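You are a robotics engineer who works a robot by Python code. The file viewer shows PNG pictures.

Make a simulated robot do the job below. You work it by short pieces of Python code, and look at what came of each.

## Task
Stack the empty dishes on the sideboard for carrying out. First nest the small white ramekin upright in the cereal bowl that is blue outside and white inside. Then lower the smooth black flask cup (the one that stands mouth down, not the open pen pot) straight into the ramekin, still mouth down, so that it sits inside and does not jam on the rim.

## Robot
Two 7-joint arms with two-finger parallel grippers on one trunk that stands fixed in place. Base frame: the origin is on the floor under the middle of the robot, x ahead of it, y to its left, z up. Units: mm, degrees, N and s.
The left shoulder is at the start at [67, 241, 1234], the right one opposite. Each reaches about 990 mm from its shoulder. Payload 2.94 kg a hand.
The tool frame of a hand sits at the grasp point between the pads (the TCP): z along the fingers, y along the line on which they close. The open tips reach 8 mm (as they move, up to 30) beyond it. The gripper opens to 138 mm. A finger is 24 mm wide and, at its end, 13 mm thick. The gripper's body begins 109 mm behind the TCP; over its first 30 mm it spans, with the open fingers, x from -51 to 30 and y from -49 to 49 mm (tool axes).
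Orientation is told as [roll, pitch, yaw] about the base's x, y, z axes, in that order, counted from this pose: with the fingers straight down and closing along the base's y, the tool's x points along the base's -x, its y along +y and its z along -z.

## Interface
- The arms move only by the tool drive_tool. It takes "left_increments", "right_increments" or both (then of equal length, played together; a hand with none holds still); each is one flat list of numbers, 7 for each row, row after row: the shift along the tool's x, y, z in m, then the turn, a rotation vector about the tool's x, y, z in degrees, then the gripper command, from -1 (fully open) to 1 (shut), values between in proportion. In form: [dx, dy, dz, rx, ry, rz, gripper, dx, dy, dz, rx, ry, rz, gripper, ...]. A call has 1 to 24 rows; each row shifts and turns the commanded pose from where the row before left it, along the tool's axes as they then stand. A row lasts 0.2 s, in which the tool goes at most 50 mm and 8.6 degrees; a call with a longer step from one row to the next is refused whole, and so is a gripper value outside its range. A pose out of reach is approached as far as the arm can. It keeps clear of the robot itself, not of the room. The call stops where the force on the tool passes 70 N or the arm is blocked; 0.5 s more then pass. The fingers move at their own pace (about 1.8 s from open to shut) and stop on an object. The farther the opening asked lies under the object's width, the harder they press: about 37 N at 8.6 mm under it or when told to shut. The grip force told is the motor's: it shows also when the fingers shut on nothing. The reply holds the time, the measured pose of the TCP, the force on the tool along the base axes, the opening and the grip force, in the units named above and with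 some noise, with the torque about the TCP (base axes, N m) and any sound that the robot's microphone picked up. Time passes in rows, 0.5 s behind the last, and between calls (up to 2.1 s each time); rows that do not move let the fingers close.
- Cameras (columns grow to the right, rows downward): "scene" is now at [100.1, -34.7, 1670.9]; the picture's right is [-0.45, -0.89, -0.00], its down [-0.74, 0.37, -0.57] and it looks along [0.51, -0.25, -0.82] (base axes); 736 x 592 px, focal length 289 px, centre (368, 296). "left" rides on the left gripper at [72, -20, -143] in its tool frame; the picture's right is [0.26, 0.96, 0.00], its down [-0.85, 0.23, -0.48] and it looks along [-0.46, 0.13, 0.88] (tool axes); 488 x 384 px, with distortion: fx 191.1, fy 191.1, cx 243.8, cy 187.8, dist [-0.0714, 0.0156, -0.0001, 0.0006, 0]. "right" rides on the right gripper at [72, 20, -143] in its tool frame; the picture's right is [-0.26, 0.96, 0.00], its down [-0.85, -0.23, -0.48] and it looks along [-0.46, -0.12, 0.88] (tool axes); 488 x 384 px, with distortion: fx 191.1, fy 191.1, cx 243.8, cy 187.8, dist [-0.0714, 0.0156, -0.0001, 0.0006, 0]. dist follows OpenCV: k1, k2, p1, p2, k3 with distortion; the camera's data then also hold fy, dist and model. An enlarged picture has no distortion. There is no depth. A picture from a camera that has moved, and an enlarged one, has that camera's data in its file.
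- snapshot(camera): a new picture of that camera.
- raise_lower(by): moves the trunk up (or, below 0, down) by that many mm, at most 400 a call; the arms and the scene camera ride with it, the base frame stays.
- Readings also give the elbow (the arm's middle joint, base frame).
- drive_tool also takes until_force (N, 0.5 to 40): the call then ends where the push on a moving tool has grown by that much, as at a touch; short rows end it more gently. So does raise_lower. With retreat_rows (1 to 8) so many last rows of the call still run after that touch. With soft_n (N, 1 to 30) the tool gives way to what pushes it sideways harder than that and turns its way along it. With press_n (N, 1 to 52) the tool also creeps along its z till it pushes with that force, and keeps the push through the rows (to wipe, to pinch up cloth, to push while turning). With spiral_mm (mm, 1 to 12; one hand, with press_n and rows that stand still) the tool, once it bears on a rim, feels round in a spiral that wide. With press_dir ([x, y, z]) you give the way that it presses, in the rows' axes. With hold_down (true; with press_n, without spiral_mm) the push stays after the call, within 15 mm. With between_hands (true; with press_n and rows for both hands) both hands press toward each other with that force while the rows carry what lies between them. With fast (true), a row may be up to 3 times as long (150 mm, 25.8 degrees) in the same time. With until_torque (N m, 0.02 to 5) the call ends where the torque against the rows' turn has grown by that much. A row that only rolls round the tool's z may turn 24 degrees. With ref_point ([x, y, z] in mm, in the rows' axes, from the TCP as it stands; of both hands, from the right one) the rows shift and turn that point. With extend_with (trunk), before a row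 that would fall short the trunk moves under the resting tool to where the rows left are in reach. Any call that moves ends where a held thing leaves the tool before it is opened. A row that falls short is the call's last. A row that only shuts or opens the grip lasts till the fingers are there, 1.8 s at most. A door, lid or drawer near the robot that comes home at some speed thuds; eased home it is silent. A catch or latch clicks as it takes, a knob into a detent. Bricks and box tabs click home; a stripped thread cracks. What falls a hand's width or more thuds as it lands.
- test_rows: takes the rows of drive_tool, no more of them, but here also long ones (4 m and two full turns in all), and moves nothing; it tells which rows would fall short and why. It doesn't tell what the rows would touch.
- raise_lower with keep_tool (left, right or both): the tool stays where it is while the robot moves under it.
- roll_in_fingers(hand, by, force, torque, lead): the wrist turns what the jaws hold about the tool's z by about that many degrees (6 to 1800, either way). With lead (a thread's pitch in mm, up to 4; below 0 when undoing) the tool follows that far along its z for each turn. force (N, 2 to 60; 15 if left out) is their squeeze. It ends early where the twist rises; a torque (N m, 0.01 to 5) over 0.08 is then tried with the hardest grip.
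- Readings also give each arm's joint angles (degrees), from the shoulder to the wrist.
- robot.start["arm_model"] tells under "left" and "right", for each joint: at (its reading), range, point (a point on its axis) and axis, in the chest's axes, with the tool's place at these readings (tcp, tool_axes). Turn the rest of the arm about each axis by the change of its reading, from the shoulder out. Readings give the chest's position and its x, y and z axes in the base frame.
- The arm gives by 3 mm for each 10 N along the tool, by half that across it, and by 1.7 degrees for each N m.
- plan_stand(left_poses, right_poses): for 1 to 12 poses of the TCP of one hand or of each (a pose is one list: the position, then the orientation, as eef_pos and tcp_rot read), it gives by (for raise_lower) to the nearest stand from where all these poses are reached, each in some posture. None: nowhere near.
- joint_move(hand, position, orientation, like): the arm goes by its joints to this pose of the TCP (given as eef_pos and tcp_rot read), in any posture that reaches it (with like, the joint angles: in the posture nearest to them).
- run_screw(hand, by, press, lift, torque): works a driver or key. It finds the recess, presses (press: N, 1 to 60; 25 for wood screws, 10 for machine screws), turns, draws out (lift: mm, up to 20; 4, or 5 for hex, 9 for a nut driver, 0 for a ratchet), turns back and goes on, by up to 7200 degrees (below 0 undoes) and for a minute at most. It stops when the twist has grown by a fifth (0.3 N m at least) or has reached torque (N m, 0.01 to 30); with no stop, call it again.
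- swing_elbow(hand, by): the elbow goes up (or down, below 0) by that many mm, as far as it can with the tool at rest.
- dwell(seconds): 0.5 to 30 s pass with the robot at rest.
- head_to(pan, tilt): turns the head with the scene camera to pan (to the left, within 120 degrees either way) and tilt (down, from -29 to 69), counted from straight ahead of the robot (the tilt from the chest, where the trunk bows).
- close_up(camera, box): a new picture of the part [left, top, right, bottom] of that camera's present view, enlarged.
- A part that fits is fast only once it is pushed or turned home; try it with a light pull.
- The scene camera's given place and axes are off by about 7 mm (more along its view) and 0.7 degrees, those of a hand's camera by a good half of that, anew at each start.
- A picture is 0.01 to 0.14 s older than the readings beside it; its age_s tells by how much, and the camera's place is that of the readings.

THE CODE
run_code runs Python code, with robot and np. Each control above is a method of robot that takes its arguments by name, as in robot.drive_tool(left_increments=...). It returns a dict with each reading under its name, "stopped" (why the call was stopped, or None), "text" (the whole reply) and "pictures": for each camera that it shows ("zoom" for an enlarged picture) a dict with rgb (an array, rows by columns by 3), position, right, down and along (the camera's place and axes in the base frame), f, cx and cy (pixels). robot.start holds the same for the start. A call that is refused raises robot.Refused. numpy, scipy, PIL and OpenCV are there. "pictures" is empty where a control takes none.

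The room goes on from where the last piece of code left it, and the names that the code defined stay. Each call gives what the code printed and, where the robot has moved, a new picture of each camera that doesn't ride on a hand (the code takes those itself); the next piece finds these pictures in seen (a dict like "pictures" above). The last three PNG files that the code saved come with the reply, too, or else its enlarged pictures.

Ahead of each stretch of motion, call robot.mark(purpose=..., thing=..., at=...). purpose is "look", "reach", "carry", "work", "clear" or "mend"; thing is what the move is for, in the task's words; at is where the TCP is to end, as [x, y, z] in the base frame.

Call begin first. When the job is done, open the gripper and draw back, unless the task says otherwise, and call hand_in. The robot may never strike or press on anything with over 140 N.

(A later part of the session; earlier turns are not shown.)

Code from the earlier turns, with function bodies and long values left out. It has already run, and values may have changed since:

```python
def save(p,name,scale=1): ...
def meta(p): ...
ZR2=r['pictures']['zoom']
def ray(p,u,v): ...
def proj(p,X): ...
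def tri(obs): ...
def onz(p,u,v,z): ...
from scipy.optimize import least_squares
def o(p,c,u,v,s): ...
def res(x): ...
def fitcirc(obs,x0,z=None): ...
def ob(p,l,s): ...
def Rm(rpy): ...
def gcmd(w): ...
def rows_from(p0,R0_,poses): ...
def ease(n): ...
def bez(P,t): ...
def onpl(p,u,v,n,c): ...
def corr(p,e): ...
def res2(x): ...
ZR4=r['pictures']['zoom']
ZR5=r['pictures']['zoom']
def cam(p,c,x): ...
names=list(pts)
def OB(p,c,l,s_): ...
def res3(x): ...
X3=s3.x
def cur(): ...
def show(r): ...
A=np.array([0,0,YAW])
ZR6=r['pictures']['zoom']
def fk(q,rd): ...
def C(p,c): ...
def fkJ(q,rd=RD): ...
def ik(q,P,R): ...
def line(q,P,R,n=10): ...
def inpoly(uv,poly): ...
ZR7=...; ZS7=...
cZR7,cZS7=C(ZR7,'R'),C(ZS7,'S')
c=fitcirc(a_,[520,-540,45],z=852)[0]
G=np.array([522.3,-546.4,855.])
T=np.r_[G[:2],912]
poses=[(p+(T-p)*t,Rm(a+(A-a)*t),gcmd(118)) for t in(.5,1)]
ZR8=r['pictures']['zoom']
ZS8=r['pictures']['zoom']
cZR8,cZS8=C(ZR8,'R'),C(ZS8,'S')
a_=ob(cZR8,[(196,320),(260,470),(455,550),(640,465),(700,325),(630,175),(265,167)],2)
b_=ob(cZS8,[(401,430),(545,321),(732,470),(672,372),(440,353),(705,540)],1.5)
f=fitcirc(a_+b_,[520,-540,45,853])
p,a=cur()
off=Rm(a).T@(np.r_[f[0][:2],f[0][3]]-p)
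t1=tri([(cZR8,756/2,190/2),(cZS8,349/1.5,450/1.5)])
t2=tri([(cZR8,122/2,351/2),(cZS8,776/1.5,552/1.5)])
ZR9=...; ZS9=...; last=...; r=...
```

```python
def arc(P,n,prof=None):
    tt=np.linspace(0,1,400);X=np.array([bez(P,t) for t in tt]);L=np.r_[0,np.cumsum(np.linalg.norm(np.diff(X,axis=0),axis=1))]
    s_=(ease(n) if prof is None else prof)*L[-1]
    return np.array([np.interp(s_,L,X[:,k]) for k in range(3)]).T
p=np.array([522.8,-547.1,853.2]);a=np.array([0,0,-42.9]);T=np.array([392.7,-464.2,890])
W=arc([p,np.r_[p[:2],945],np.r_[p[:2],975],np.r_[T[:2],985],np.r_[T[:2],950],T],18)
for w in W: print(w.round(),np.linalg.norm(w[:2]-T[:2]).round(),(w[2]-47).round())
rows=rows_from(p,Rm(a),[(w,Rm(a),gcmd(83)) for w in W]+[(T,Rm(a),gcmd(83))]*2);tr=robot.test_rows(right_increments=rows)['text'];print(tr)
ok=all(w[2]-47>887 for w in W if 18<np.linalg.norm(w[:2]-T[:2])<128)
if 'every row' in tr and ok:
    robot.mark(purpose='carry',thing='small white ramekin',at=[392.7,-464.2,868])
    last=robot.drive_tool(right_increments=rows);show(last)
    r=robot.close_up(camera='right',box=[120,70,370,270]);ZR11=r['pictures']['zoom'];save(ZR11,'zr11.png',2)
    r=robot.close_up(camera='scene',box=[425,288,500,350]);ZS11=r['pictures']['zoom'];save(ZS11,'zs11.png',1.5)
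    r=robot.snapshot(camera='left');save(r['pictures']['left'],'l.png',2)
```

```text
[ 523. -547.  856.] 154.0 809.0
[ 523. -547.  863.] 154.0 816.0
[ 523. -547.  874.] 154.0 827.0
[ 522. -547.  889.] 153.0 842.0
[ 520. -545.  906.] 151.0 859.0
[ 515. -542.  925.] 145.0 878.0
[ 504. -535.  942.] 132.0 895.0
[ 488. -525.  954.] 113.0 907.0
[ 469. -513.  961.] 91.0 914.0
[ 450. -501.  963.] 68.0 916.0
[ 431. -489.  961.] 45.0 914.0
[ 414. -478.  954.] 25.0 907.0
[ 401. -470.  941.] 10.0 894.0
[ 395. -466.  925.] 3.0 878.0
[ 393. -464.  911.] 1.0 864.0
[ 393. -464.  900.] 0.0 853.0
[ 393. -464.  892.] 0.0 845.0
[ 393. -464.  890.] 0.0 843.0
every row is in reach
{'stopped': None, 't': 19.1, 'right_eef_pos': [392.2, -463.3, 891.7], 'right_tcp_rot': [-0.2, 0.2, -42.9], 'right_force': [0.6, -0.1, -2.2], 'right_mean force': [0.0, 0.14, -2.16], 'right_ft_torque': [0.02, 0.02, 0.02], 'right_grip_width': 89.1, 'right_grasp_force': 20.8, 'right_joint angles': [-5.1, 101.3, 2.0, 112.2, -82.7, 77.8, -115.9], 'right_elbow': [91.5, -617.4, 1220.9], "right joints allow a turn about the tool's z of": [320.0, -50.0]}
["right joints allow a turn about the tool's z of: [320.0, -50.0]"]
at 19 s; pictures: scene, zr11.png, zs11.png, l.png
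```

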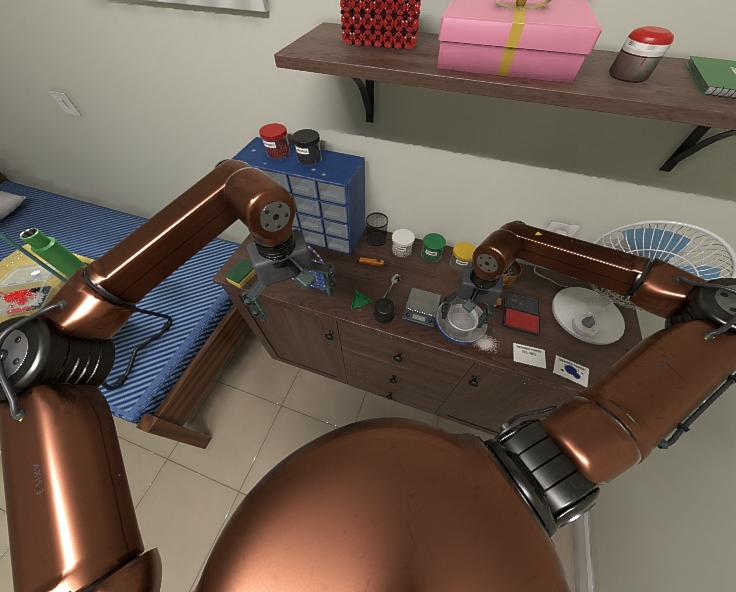

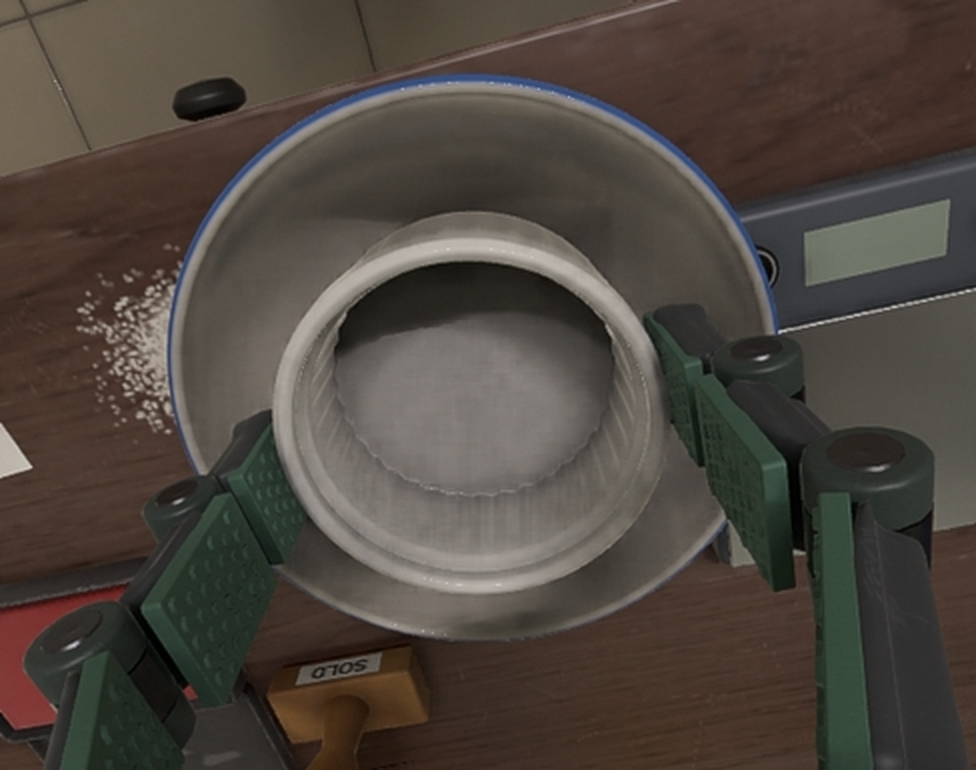

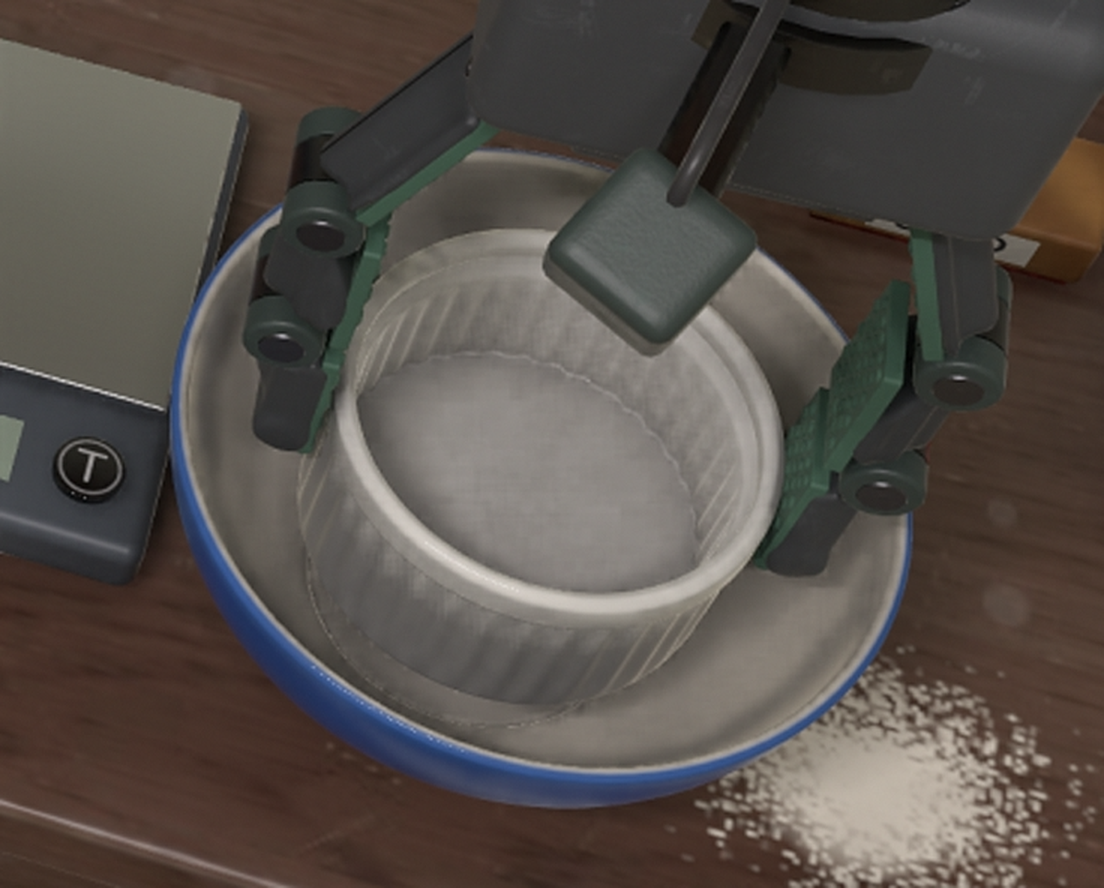

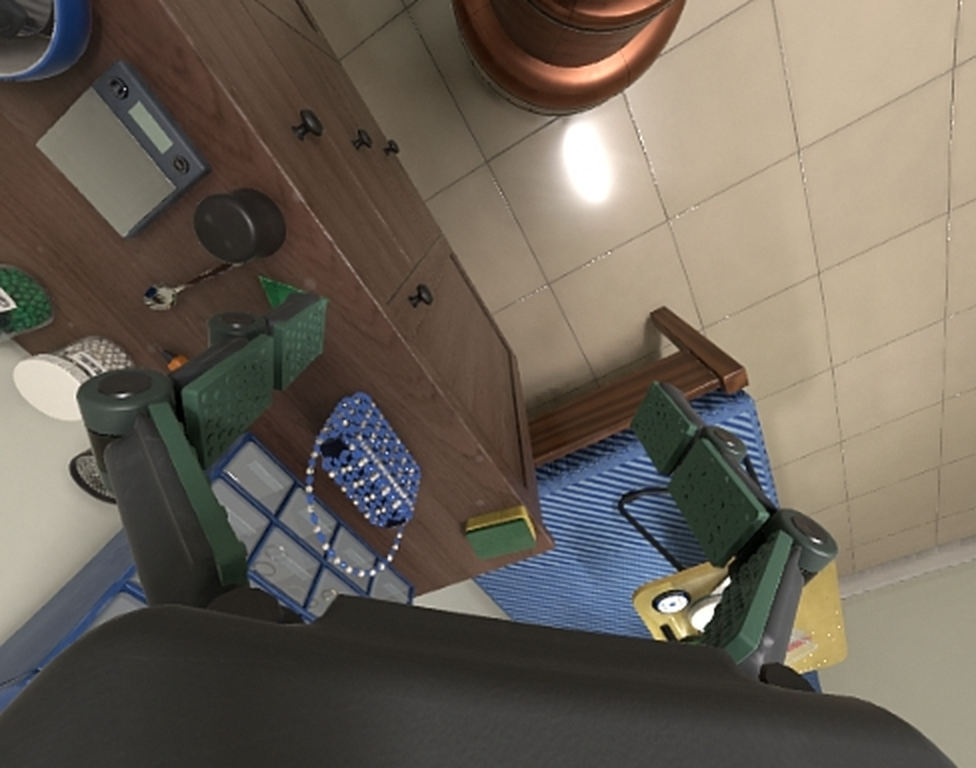

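```python
cR,cS=C(ZR11,'R'),C(ZS11,'S')
ba=ob(cR,[(166,350),(190,243),(290,128),(470,74),(650,125),(745,230),(778,325),(490,641),(350,614),(640,600),(715,538),(190,465)],2)
bb=ob(cS,[(171,410),(200,287),(270,208),(500,149),(800,285),(912,530),(880,643)],1.5)
print('bowl',fitcirc(ba+bb,[394,-465,75,874]),fitcirc(ba,[394,-465,75],z=874),fitcirc(bb,[394,-465,75],z=874))
ra=ob(cR,[(272,410),(325,532),(480,594),(625,528),(665,435),(620,295),(328,289)],2)
rb=ob(cS,[(335,395),(385,275),(520,229),(735,323),(786,450),(750,556)],1.5)
print('ram',fitcirc(ra+rb,[394,-465,45,889]),fitcirc(ra,[394,-465,45],z=889),fitcirc(rb,[394,-465,45],z=889))
```

```text
bowl (array([ 393.7, -464.7,   74.6,  876.4]), np.float64(0.45)) (array([ 394.4, -465.9,   75.8]), np.float64(0.44)) (array([ 394.1, -465.6,   74.9]), np.float64(0.24))
ram (array([ 392.6, -464.3,   45. ,  891.3]), np.float64(0.39)) (array([ 393.3, -465.2,   45.7]), np.float64(0.38)) (array([ 393.2, -465.9,   45.1]), np.float64(0.28))
at 19 s; pictures: none, as the robot has not moved
```

```python
p=np.array([392.2,-463.3,891.7]);RA=Rm([0,0,-42.9])
dz=np.cumsum([4,5,5,3,2,2,1.5,1.5,1.5,1.5,1.5,1.5,1.5])
poses=[(p+[1,-.4,-d],RA,gcmd(83)) for d in dz]
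last=robot.drive_tool(right_increments=rows_from(p,RA,poses),until_force=3);show(last)
r=robot.close_up(camera='right',box=[120,70,370,270]);ZR12=r['pictures']['zoom'];save(ZR12,'zr12.png',2)
r=robot.close_up(camera='scene',box=[425,288,500,350]);ZS12=r['pictures']['zoom'];save(ZS12,'zs12.png',1.5)
```

```text
{'stopped': "stopped in row 9 (right hand): the force on the tool changed by as much as was asked; the commanded pose now lies on the row's line, as far along as the tool got", 't': 21.5, 'right_eef_pos': [395.8, -463.6, 870.0], 'right_tcp_rot': [-0.2, 0.2, -42.9], 'right_force': [0.1, -0.4, -1.4], 'right_ft_torque': [0.0, -0.01, 0.0], 'right_grip_width': 89.1, 'right_grasp_force': 20.9, 'right_joint angles': [0.4, 98.7, -4.8, 111.9, -85.7, 77.5, -115.5], 'right_elbow': [92.6, -619.9, 1204.2], "right joints allow a turn about the tool's z of": [280.0, -50.0]}
["right joints allow a turn about the tool's z of: [280.0, -50.0]", "stopped in row 9 (right hand): the force on the tool changed by as much as was asked; the commanded pose now lies on the row's line, as far along as the tool got"]
at 21 s; pictures: scene, zr12.png, zs12.png
```

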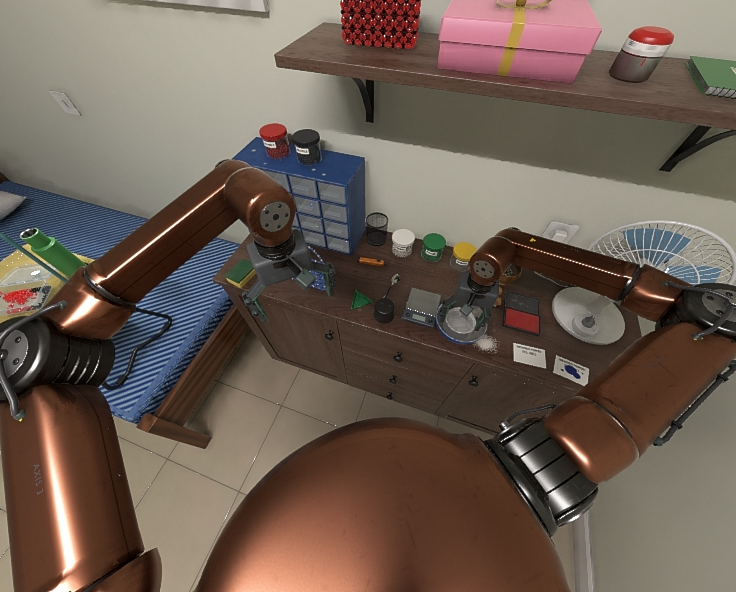

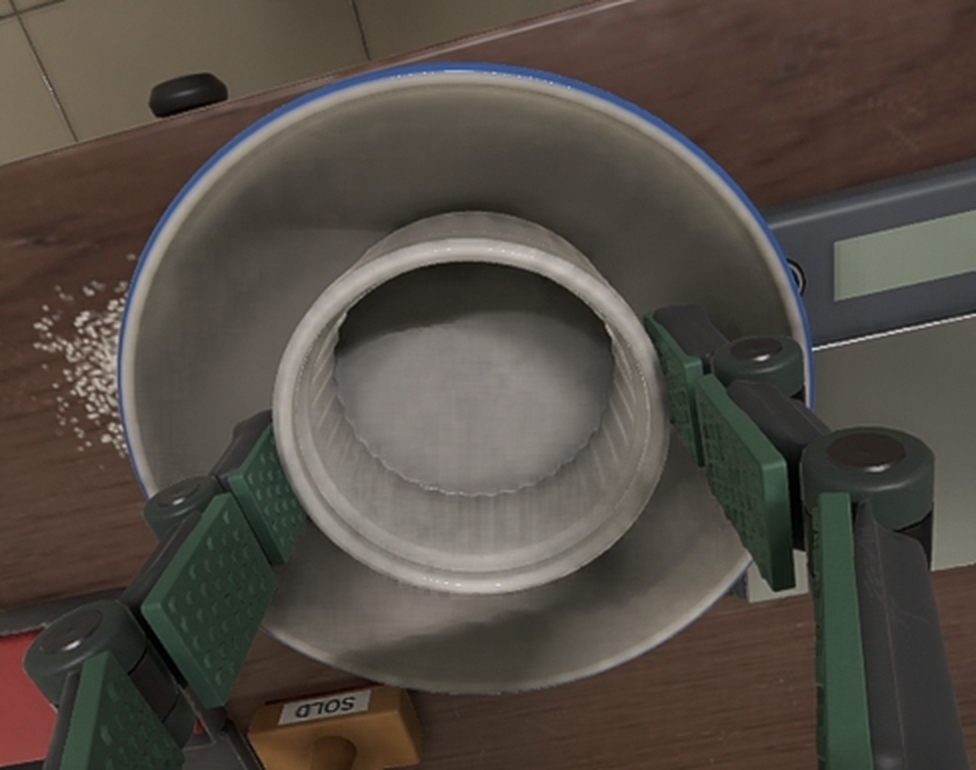

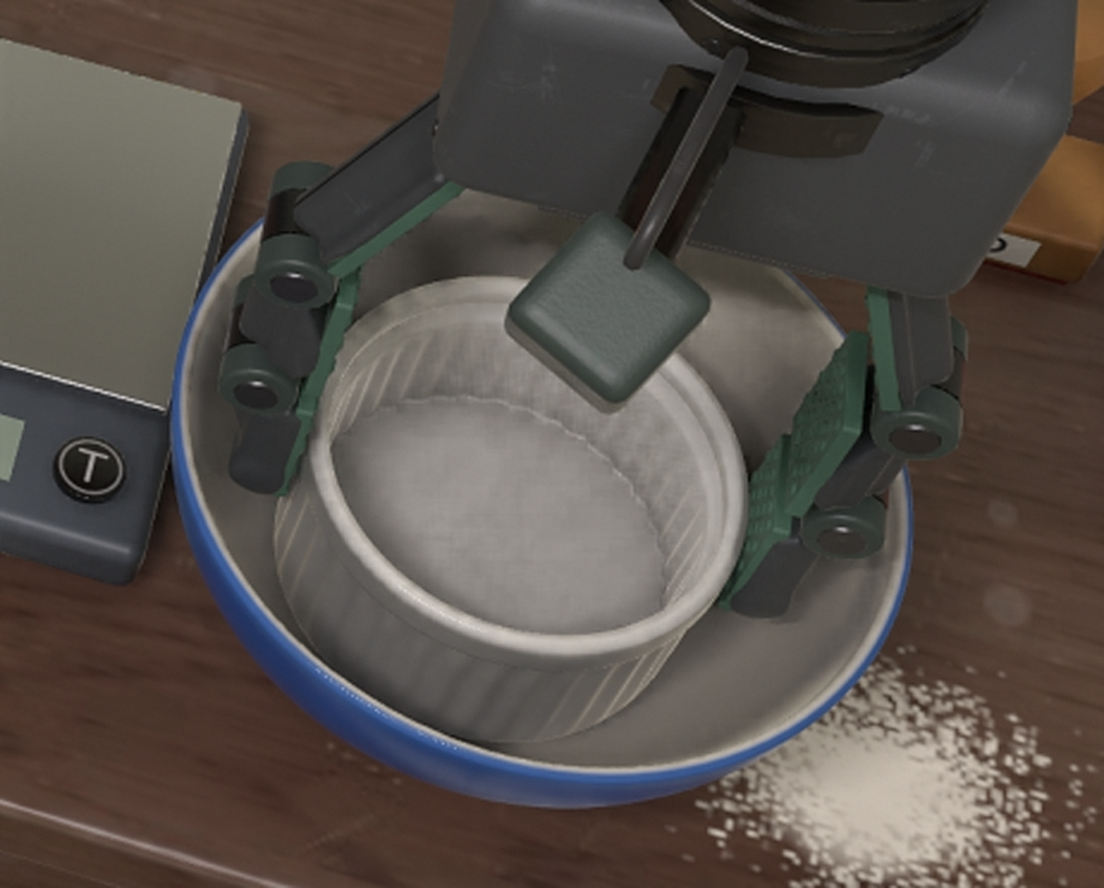

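```python
cR,cS=C(ZR12,'R'),C(ZS12,'S')
ba=ob(cR,[(116,380),(140,258),(260,118),(455,62),(650,112),(770,230),(816,385),(490,695),(350,671),(640,656),(745,572),(145,492)],2)
bb=ob(cS,[(171,410),(200,287),(255,222),(800,285),(913,530),(881,643)],1.5)
print('bowl',fitcirc(ba+bb,[394,-465,75,874]),fitcirc(ba,[394,-465,75],z=876),fitcirc(bb,[394,-465,75],z=876))
ra=ob(cR,[(272,410),(325,532),(480,594),(625,528),(667,435),(620,295),(328,289)],2)
rb=ob(cS,[(308,440),(355,323),(490,275),(695,368),(749,495),(714,600)],1.5)
print('ram',fitcirc(ra+rb,[394,-465,45,869]),fitcirc(ra,[394,-465,45],z=869),fitcirc(rb,[394,-465,45],z=869))
```

```text
bowl (array([ 393. , -464.2,   75.1,  874.4]), np.float64(0.5)) (array([ 392.5, -463.3,   74.2]), np.float64(0.48)) (array([ 393.1, -464.2,   74.8]), np.float64(0.23))
ram (array([ 394.1, -464.4,   45.3,  868.3]), np.float64(0.73)) (array([ 393.4, -463.3,   44.8]), np.float64(0.27)) (array([ 394.6, -465.1,   45.1]), np.float64(0.24))
at 21 s; pictures: none, as the robot has not moved
```

```python
p,a=cur()
q=p+[-1.1,.2,-2]
last=robot.drive_tool(right_increments=rows_from(p,RA,[(q,RA,gcmd(83))]*3));show(last)
if last['right_force'][2]>-0.7:
    robot.mark(purpose='clear',thing='small white ramekin',at=[394.5,-463.5,925])
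    last=robot.drive_tool(right_increments=[0,0,0,0,0,0,gcmd(96)]);show(last)
r=robot.close_up(camera='right',box=[120,70,370,270]);ZR13=r['pictures']['zoom'];save(ZR13,'zr13.png',2)
r=robot.close_up(camera='scene',box=[425,288,500,350]);ZS13=r['pictures']['zoom'];save(ZS13,'zs13.png',1.5)
```

```text
{'stopped': None, 't': 22.2, 'right_eef_pos': [394.1, -463.4, 870.1], 'right_tcp_rot': [0.0, -0.1, -43.1], 'right_force': [0.3, -3.4, 3.3], 'right_mean force': [0.81, -2.18, 2.16], 'right_ft_torque': [0.01, -0.06, -0.05], 'right_grip_width': 89.1, 'right_grasp_force': 21.1, 'right_joint angles': [-0.7, 99.1, -4.0, 112.3, -85.6, 76.7, -115.1], 'right_elbow': [92.7, -619.3, 1203.1], "right joints allow a turn about the tool's z of": [280.0, -50.0]}
["right joints allow a turn about the tool's z of: [280.0, -50.0]"]
{'stopped': None, 't': 23.4, 'right_eef_pos': [394.0, -463.6, 870.5], 'right_tcp_rot': [0.0, 0.0, -43.1], 'right_force': [-0.3, -0.4, 0.3], 'right_mean force': [-0.13, 0.02, -0.78], 'right_ft_torque': [0.03, -0.04, -0.02], 'right_grip_width': 96.3, 'right_grasp_force': 0.1, 'right_joint angles': [-1.0, 99.2, -3.8, 112.2, -85.4, 76.7, -115.3], 'right_elbow': [96.0, -618.1, 1204.9], "right joints allow a turn about the tool's z of": [280.0, -50.0]}
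["right joints allow a turn about the tool's z of: [280.0, -50.0]"]
at 23 s; pictures: scene, zr13.png, zs13.png
```

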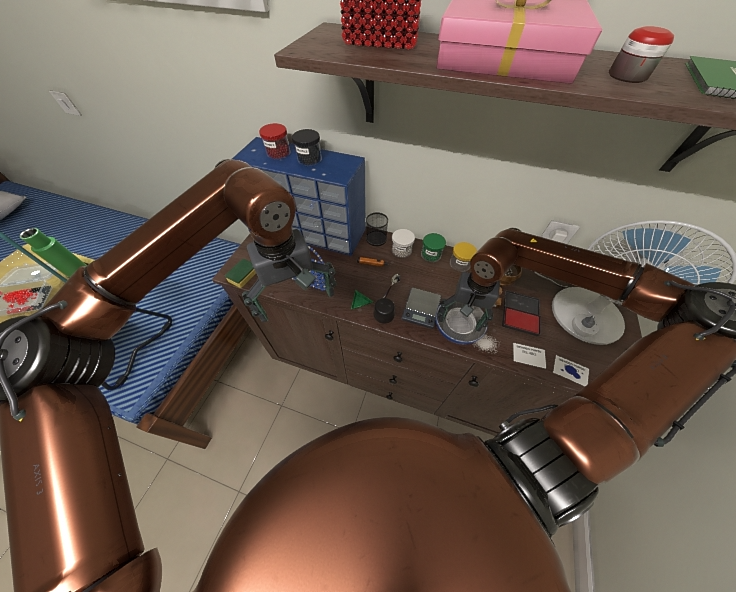

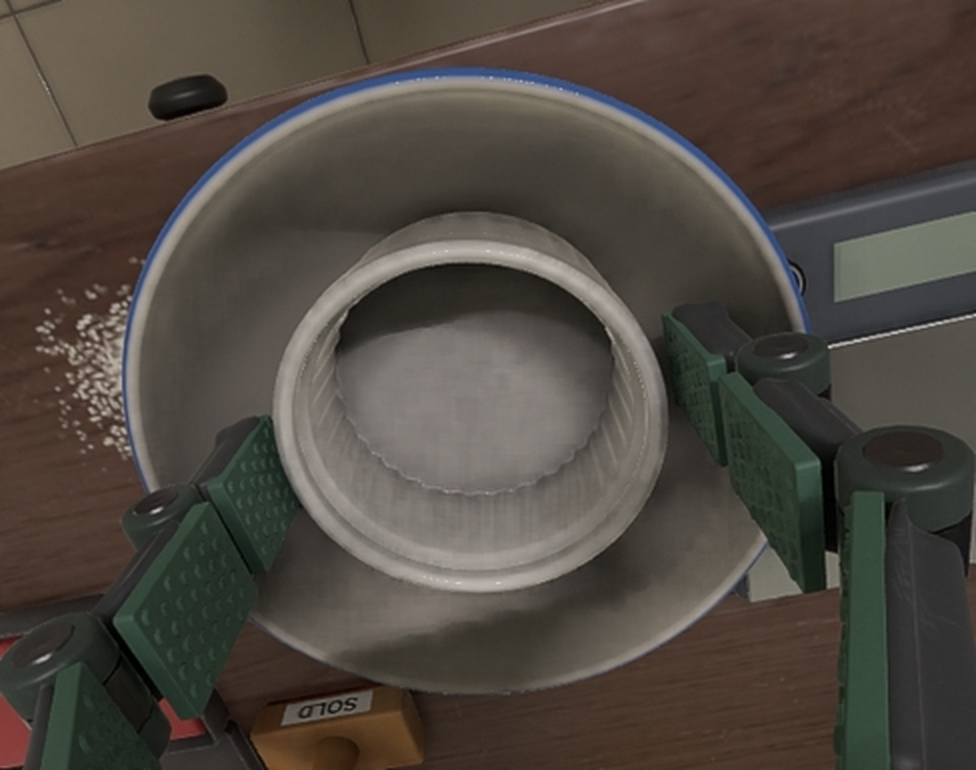

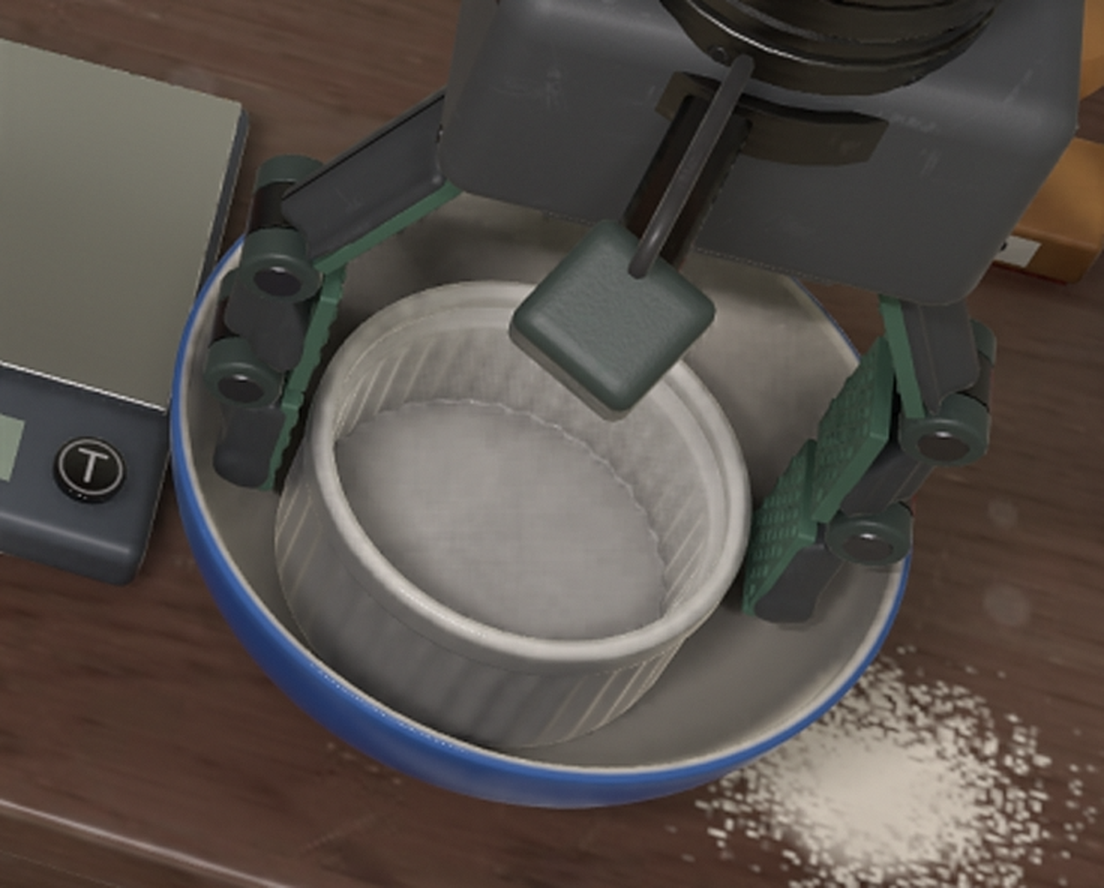

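```python
p=np.array([394.0,-463.5,870.2]);RA=Rm([0,0,-43.05]);T=np.array([544,-290,905.])
poses=[(p+[0,0,d],RA,gcmd(96)) for d in(2,6,12,20,30)]
s0=p+[0,0,30];P=[s0,s0+[0,0,60],T+[0,0,55],T]
v=np.array([13,17,22,27,31,33,33,31,27,21,15,9,3.]);W=arc(P,len(v),np.cumsum(v)/v.sum())
poses+=[(w,RA,gcmd(96)) for w in W];print(W.round())
rows=rows_from(p,RA,poses);tr=robot.test_rows(right_increments=rows)['text'];print(tr)
if 'every row' in tr:
    robot.mark(purpose='reach',thing='smooth black flask cup',at=[544,-290,870])
    last=robot.drive_tool(right_increments=rows);show(last)
    r=robot.close_up(camera='right',box=[150,90,350,250]);ZR14=r['pictures']['zoom'];save(ZR14,'zr14.png',2)
    r=robot.close_up(camera='scene',box=[425,288,500,350]);ZS14=r['pictures']['zoom'];save(ZS14,'zs14.png',1.5)
    r=robot.close_up(camera='left',box=[30,60,170,170]);ZL14=r['pictures']['zoom'];save(ZL14,'zl14.png',2)
```

```text
[[ 396. -461.  912.]
 [ 403. -453.  923.]
 [ 415. -439.  933.]
 [ 431. -421.  940.]
 [ 449. -399.  944.]
 [ 469. -376.  946.]
 [ 490. -353.  945.]
 [ 508. -331.  941.]
 [ 524. -313.  934.]
 [ 536. -300.  925.]
 [ 542. -292.  916.]
 [ 544. -290.  908.]
 [ 544. -290.  905.]]
every row is in reach
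{'stopped': None, 't': 27.3, 'right_eef_pos': [541.8, -289.1, 901.2], 'right_tcp_rot': [-0.1, 0.0, -43.1], 'right_force': [-0.1, -0.2, 1.6], 'right_ft_torque': [-0.04, 0.0, 0.0], 'right_grip_width': 96.3, 'right_grasp_force': 0.1, 'right_joint angles': [58.9, 66.8, -42.2, 98.9, -97.4, 99.4, -96.0], 'right_elbow': [304.9, -542.2, 1106.5], "right joints allow a turn about the tool's z of": [270.0, -70.0]}
["right joints allow a turn about the tool's z of: [270.0, -70.0]"]
at 27 s; pictures: scene, zr14.png, zs14.png, zl14.png
```

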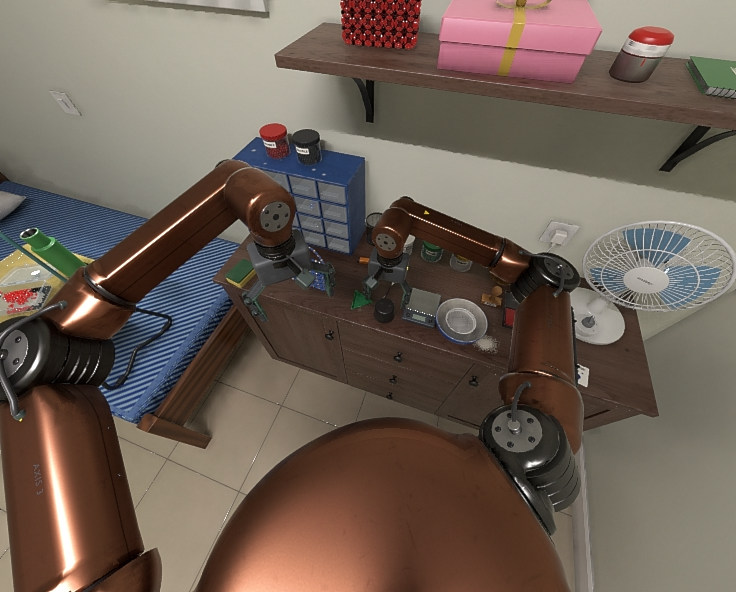

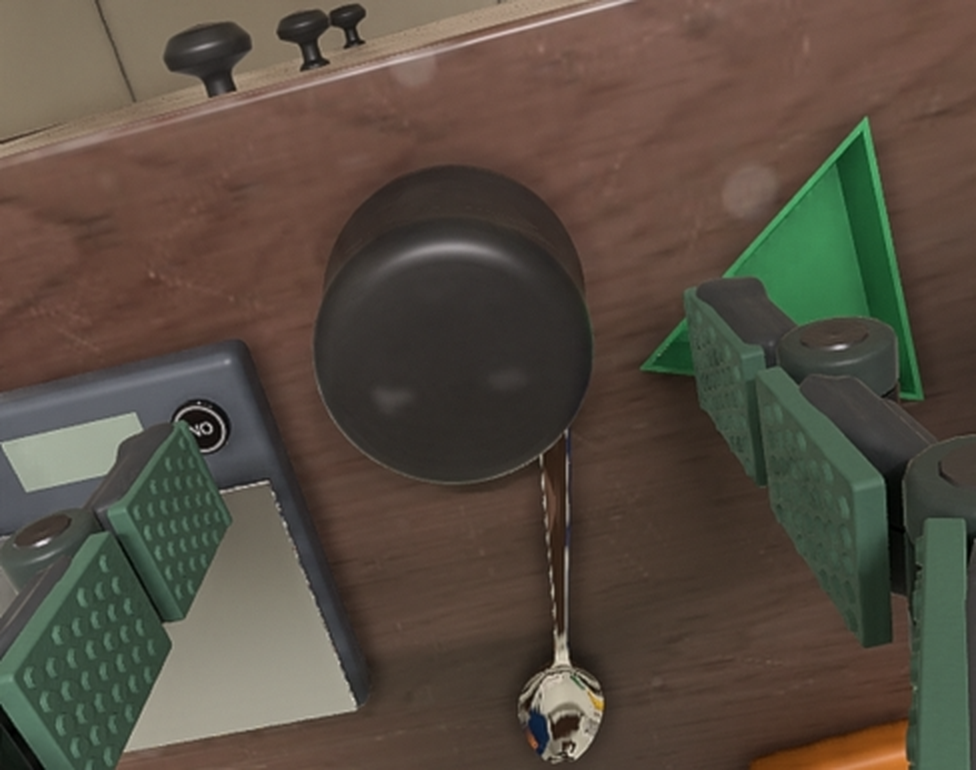

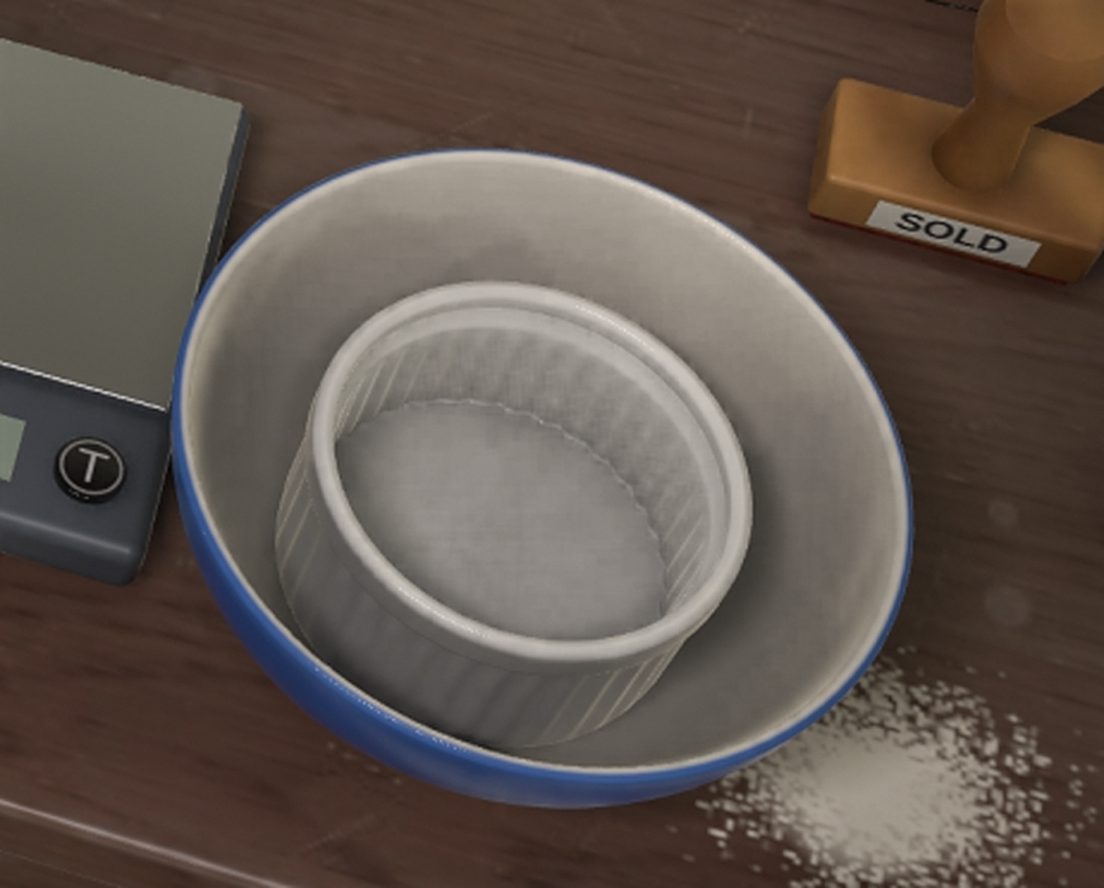

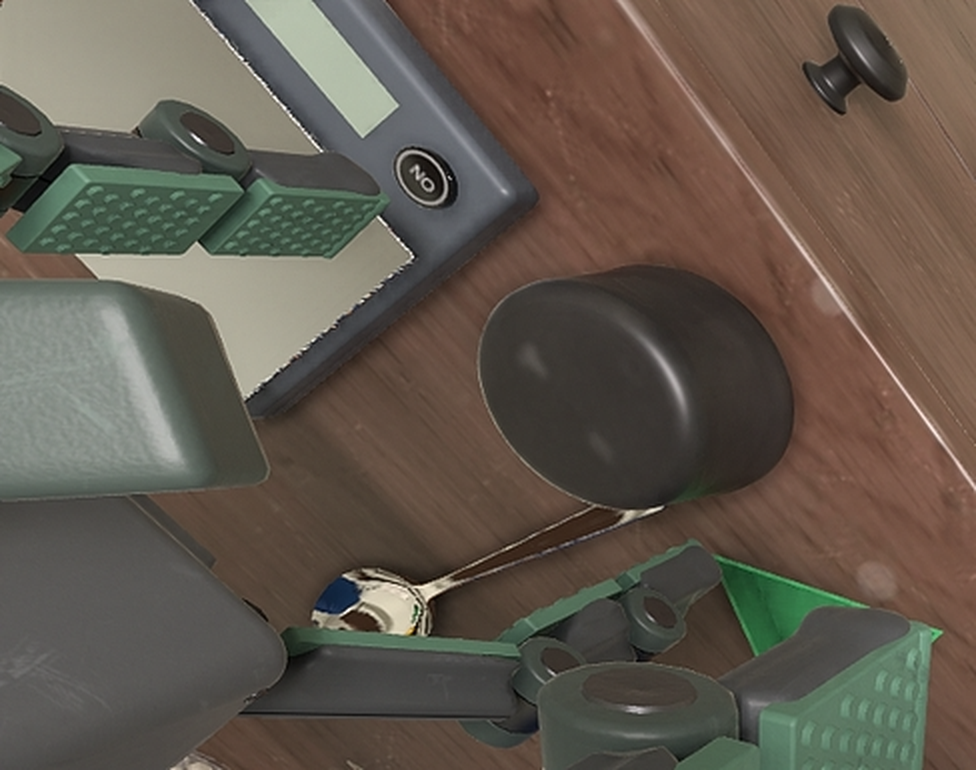

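```python
def avgcam(c,n=6):
    L=[robot.snapshot(camera=c)['pictures'][c] for i in range(n)]
    return {k:np.mean([l[k] for l in L],0) for k in('position','right','down','along')},np.std([l['position'] for l in L],0)
print(avgcam('right'),meta(ZR14))
p,a=cur();print('cam in tool',Rm(a).T@(np.array(ZR14['position'])-p))
r=robot.close_up(camera='scene',box=[352,268,422,328]);ZS15=r['pictures']['zoom'];save(ZS15,'zs15.png',1.5)
cR,cL=C(ZR14,'R'),C(ZL14,'L')
for nm,A_,B_ in[('cup1',(388,399),(528,355)),('cup2',(506,379),(600,446)),('t1',(414,68),(826,296)),('t2',(750,191),(876,580)),('on',(201,427),(423,178)),('fl',(269,482),(415,258)),('g',(640,369),(715,556)),('tip-',(184,421),(389,200)),('tip-far',(232,521),(333,258)),('tip+',(684,293),(694,539))]:
    t=tri(ob(cR,[A_],2)+ob(cL,[B_],2));print(nm,t,(Rm(a).T@(t[0]-p)).round(1))
print('cup mouth',fitcirc(ob(cR,[(335,240),(380,187),(450,165),(520,185),(570,243)],2)+ob(cL,[(655,264),(725,290),(778,350),(794,410),(770,470)],2),[544,-290,34,806]))
zs=np.arange(806,864,3);print(zs)
cc=fitcirc(ob(cR,[(313,350),(350,443),(455,486),(555,445),(593,350)],2),[544,-290,31],z=855);print(cc)
M=[[np.linalg.norm(onz(p_,u,v,z)[:2]-cc[0][:2]) for z in zs] for p_,u,v in ob(cR,[(313,350),(350,443),(455,486),(555,445),(593,350),(323,290),(585,297)],2)+ob(cL,[(478,365),(500,305),(540,281),(580,277),(620,268),(510,445),(570,495),(640,510),(690,501),(730,492)],2)]
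print(np.min(M,0).round(1))
# ramekin depth from the held views
cR9,cS9=C(ZR9,'R'),C(ZS9,'S')
print('ram floor',fitcirc(ob(cR9,[(269,260),(295,350),(360,408),(450,425),(540,402),(600,340),(622,260)],2)+ob(cS9,[(428,445),(470,425),(520,421),(590,440),(640,475),(668,520)],1.5),[524,-547,38,814]))
print('ram rim',fitcirc(ob(cR9,[(190,320),(255,470),(450,552),(635,467),(694,335),(625,175),(260,167)],2)+ob(cS9,[(404,440),(545,323),(731,470),(672,374),(440,357),(705,542)],1.5),[524,-547,45,850]))
# tip reach by width
def tipz(P_,u,v,w,sy):
    q=dict(P_);q.update(position=np.array([71.8,20,-142.6]),right=np.array([-.2612,.9652,0]),down=np.array([-.8485,-.23,-.4767]),along=np.array([-.46,-.125,.879]));q=C(q,'R')
    return onpl(q,(u+.5)/2-.5,(v+.5)/2-.5,[0,1,0],sy*(w/2+.4)).round(1)
for P_,u,v,w,sy in[(ZR2,673,104,138,1),(ZR8,756,188,118.5,1),(ZR8,122,351,118.5,-1),(ZR4,202,186,106.1,1),(ZR5,630,119,106.1,-1),(ZR14,684,293,96.3,1),(ZR14,184,421,96.3,-1),(ZR6,646,299,85.1,1),(ZR6,215,409,85.1,-1)]: print(w,tipz(P_,u,v,w,sy))
```

```text
({'position': array([ 504.7, -227.1, 1043.7]), 'right': array([ 0.8497,  0.5272, -0.0019]), 'down': array([ 0.4643, -0.7468,  0.4763]), 'along': array([ 0.2497, -0.4056, -0.8793])}, array([0., 0., 0.])) {'position': [504.7, -227.1, 1043.7], 'right': [0.8497, 0.5272, -0.0019], 'down': [0.4643, -0.7468, 0.4763], 'along': [0.2497, -0.4056, -0.8793], 'f': 444.7, 'cx': 228.7, 'cy': 236.4, 'age_s': 0.048}
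cam in tool [  69.45199443   19.67186451 -142.53455096]
cup1 (array([ 536.5, -310.3,  848.7]), [1.1, 1.1]) [-10.6 -19.   52.5]
cup2 (array([ 556.6, -289.8,  852.1]), [1.1, 1.1]) [-11.3   9.7  49.1]
t1 (array([ 505.5, -249.1,  797.9]), [0.9, 0.9]) [ 53.8   4.6 103.3]
t2 (array([ 594.4, -227.3,  803.7]), [1.4, 1.4]) [ 3.8 81.2 97.4]
on (array([ 501.8, -361.8,  811.3]), [0.1, 0.1]) [-20.5 -80.3  90. ]
fl (array([ 527. , -372.3,  804. ]), [0.2, 0.2]) [-46.  -70.7  97.3]
g (array([ 599.7, -281.7,  805.8]), [1.2, 1.2]) [-37.2  45.1  95.3]
tip- (array([ 499.6, -327.3,  871.7]), [0.2, 0.2]) [  4.7 -56.7  29.6]
tip-far (array([ 519.4, -349.1,  865. ]), [0.4, 0.4]) [-24.6 -59.1  36.3]
tip+ (array([ 567.7, -248.4,  880.1]), [1.5, 1.5]) [ 8.9 47.5 21. ]
cup mouth (array([ 544.6, -294. ,   35.5,  798.9]), np.float64(0.47))
[806 809 812 815 818 821 824 827 830 833 836 839 842 845 848 851 854 857
 860 863]
(array([ 544.8, -292. ,   31.6]), np.float64(0.02))
[33.6 33.5 33.5 33.6 33.4 32.9 32.5 32.3 32.1 32.  32.1 32.3 31.6 31.
 30.5 29.7 28.2 26.  23.7 21.5]
ram floor (array([ 524.1, -547.6,   38.8,  813.8]), np.float64(0.39))
ram rim (array([ 524. , -547.7,   45.3,  850.6]), np.float64(0.52))
138 [-13.4  69.4   2.6]
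118.5 [10.9 59.6 12.3]
118.5 [ 13.1 -59.6   5.8]
106.1 [10.3 53.4 17.5]
106.1 [ 13.  -53.4  10. ]
96.3 [10.1 48.6 20.3]
96.3 [ 13.6 -48.5  11.2]
85.1 [ 6.7 42.9 31.7]
85.1 [ 13.4 -42.9  13.8]
at 27 s; pictures: zs15.png
```

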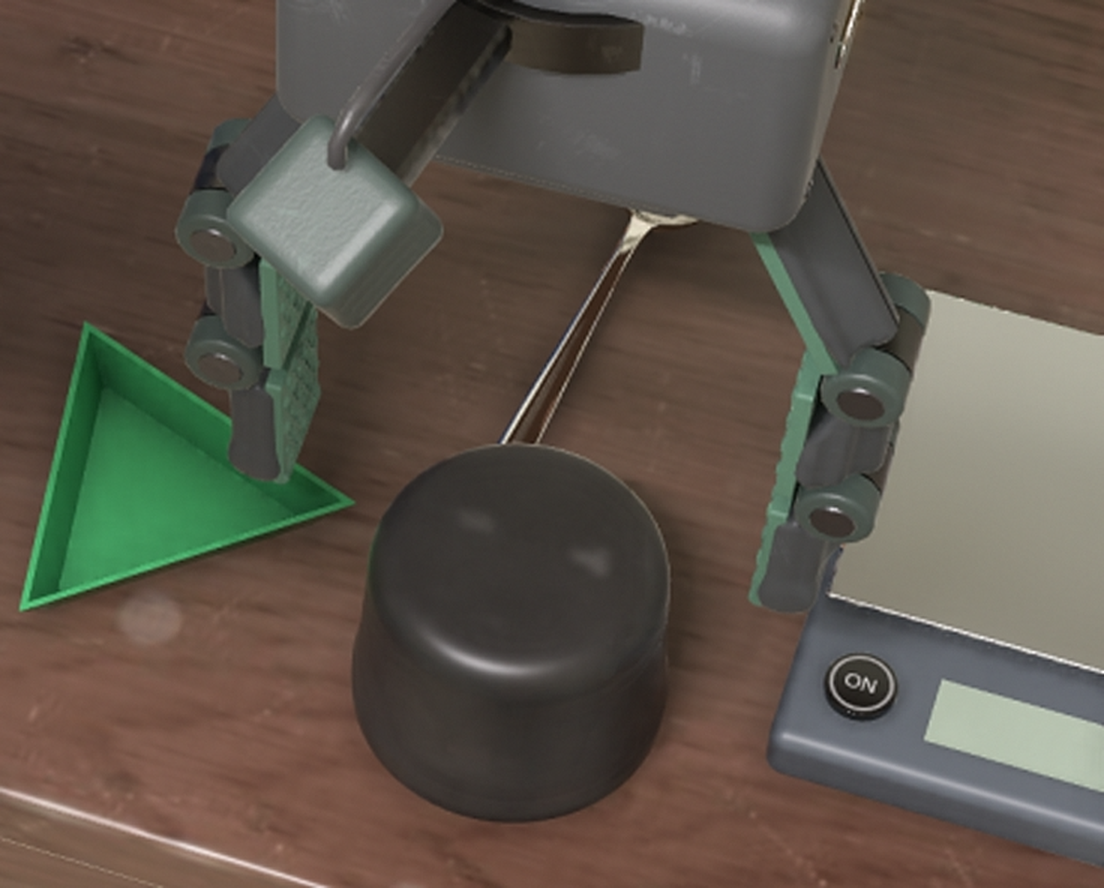

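```python
KP=dict(zip(names,X3[67:].reshape(-1,3)))
def resect(cam_,obs,sp=3,sr=.15):
    def f(e):
        q=corr(cam_,e);out=[]
        for k,(u,v) in obs.items(): out+=list((proj(q,KP[k])[0]-[u,v])/q['f']*np.linalg.norm(KP[k]-q['position'])/.4)
        return np.r_[out,e[:3]/sp,e[3:]/sr]
    s=least_squares(f,np.zeros(6));q=corr(cam_,s.x);print('shift',(q['position']-cam_['position']).round(1),s.x[3:].round(2),round(s.cost,1));return q
h=lambda u,v,s_:((u+.5)/s_-.5,(v+.5)/s_-.5)
qR=resect(cR,{'cup1':h(388,399,2),'cup2':h(506,379,2),'t1':h(414,68,2),'t2':h(750,191,2),'on':h(201,427,2),'fl':h(269,482,2),'g':h(640,369,2),'bl':h(355,709,2)})
qS=resect(C(ZS15,'S'),{'cup1':h(593,562,1.5),'cup2':h(476,518,1.5),'t2':h(150,617,1.5),'on':h(861,683,1.5),'fl':h(829,595,1.5),'g':h(355,503,1.5)})
for q in(cR,qR):
    print(fitcirc(ob(q,[(313,350),(350,443),(455,486),(555,445),(593,350)],2),[544,-290,31],z=856.5),fitcirc(ob(q,[(335,240),(380,187),(450,165),(520,185),(570,243)],2),[544,-290,34],z=806.3))
for A_,B_ in[((184,421),(749,603)),((684,293),(287,483))]: print(tri(ob(qR,[A_],2)+ob(qS,[B_],1.5)))
print('tcp from camera',np.array(ZR14['position'])-Rm(a)@[71.8,20,-142.6])
```

```text
shift [-0.6  1.7 -0.5] [ 0.01 -0.04 -0.04] 4.9
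shift [-0.4 -0.5  0.3] [-0.03 -0.04 -0.09] 2.7
(array([ 544.5, -291.5,   31.3]), np.float64(0.02)) (array([ 544.3, -292.1,   34.8]), np.float64(0.05))
(array([ 543.6, -289.6,   31.2]), np.float64(0.02)) (array([ 543.4, -290.3,   34.8]), np.float64(0.05))
(array([ 499.2, -317.3,  885.3]), [0.4, 0.4])
(array([ 567. , -246.5,  883.1]), [0.2, 0.2])
tcp from camera [ 543.29014101 -290.94400582  901.13512376]
at 27 s; pictures: none, as the robot has not moved
```

```python
p=np.array([543.3,-290.9,901.1]);G=p+[1.1,-.9,-31.3]
poses=[(p+(G-p)*t,RA,gcmd(86)) for t in(.1,.25,.41,.57,.73,.88,.97,1)]
last=robot.drive_tool(right_increments=rows_from(p,RA,poses),until_force=5);show(last)
r=robot.close_up(camera='right',box=[150,110,350,270]);ZR16=r['pictures']['zoom']
pc=np.array(ZR16['position'])-RA@[71.8,20,-142.6];pm=(pc+cur()[0])/2;print(pc,pm-G)
if last['stopped'] is None and np.abs(pm-G).max()<2:
    last=robot.drive_tool(right_increments=[0,0,0,0,0,0,gcmd(56)]*2);show(last)
    r=robot.close_up(camera='right',box=[150,110,350,270]);ZR16=r['pictures']['zoom']
save(ZR16,'zr16.png',2)
r=robot.close_up(camera='scene',box=[352,268,422,328]);ZS16=r['pictures']['zoom'];save(ZS16,'zs16.png',1.5)
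r=robot.close_up(camera='left',box=[60,70,170,160]);ZL16=r['pictures']['zoom'];save(ZL16,'zl16.png',2)
```

```text
{'stopped': None, 't': 29.2, 'right_eef_pos': [544.7, -289.8, 871.5], 'right_tcp_rot': [-0.1, 0.0, -43.0], 'right_force': [-0.7, -0.2, -0.3], 'right_ft_torque': [-0.01, -0.02, 0.0], 'right_grip_width': 85.3, 'right_grasp_force': 0.1, 'right_joint angles': [56.8, 65.8, -43.4, 98.1, -99.6, 96.7, -96.7], 'right_elbow': [303.0, -536.8, 1090.2], "right joints allow a turn about the tool's z of": [270.0, -70.0]}
["right joints allow a turn about the tool's z of: [270.0, -70.0]"]
[ 545.71571706 -288.12845361  871.2       ] [0.80785853 2.83577319 1.55      ]
at 29 s; pictures: scene, zr16.png, zs16.png, zl16.png
```

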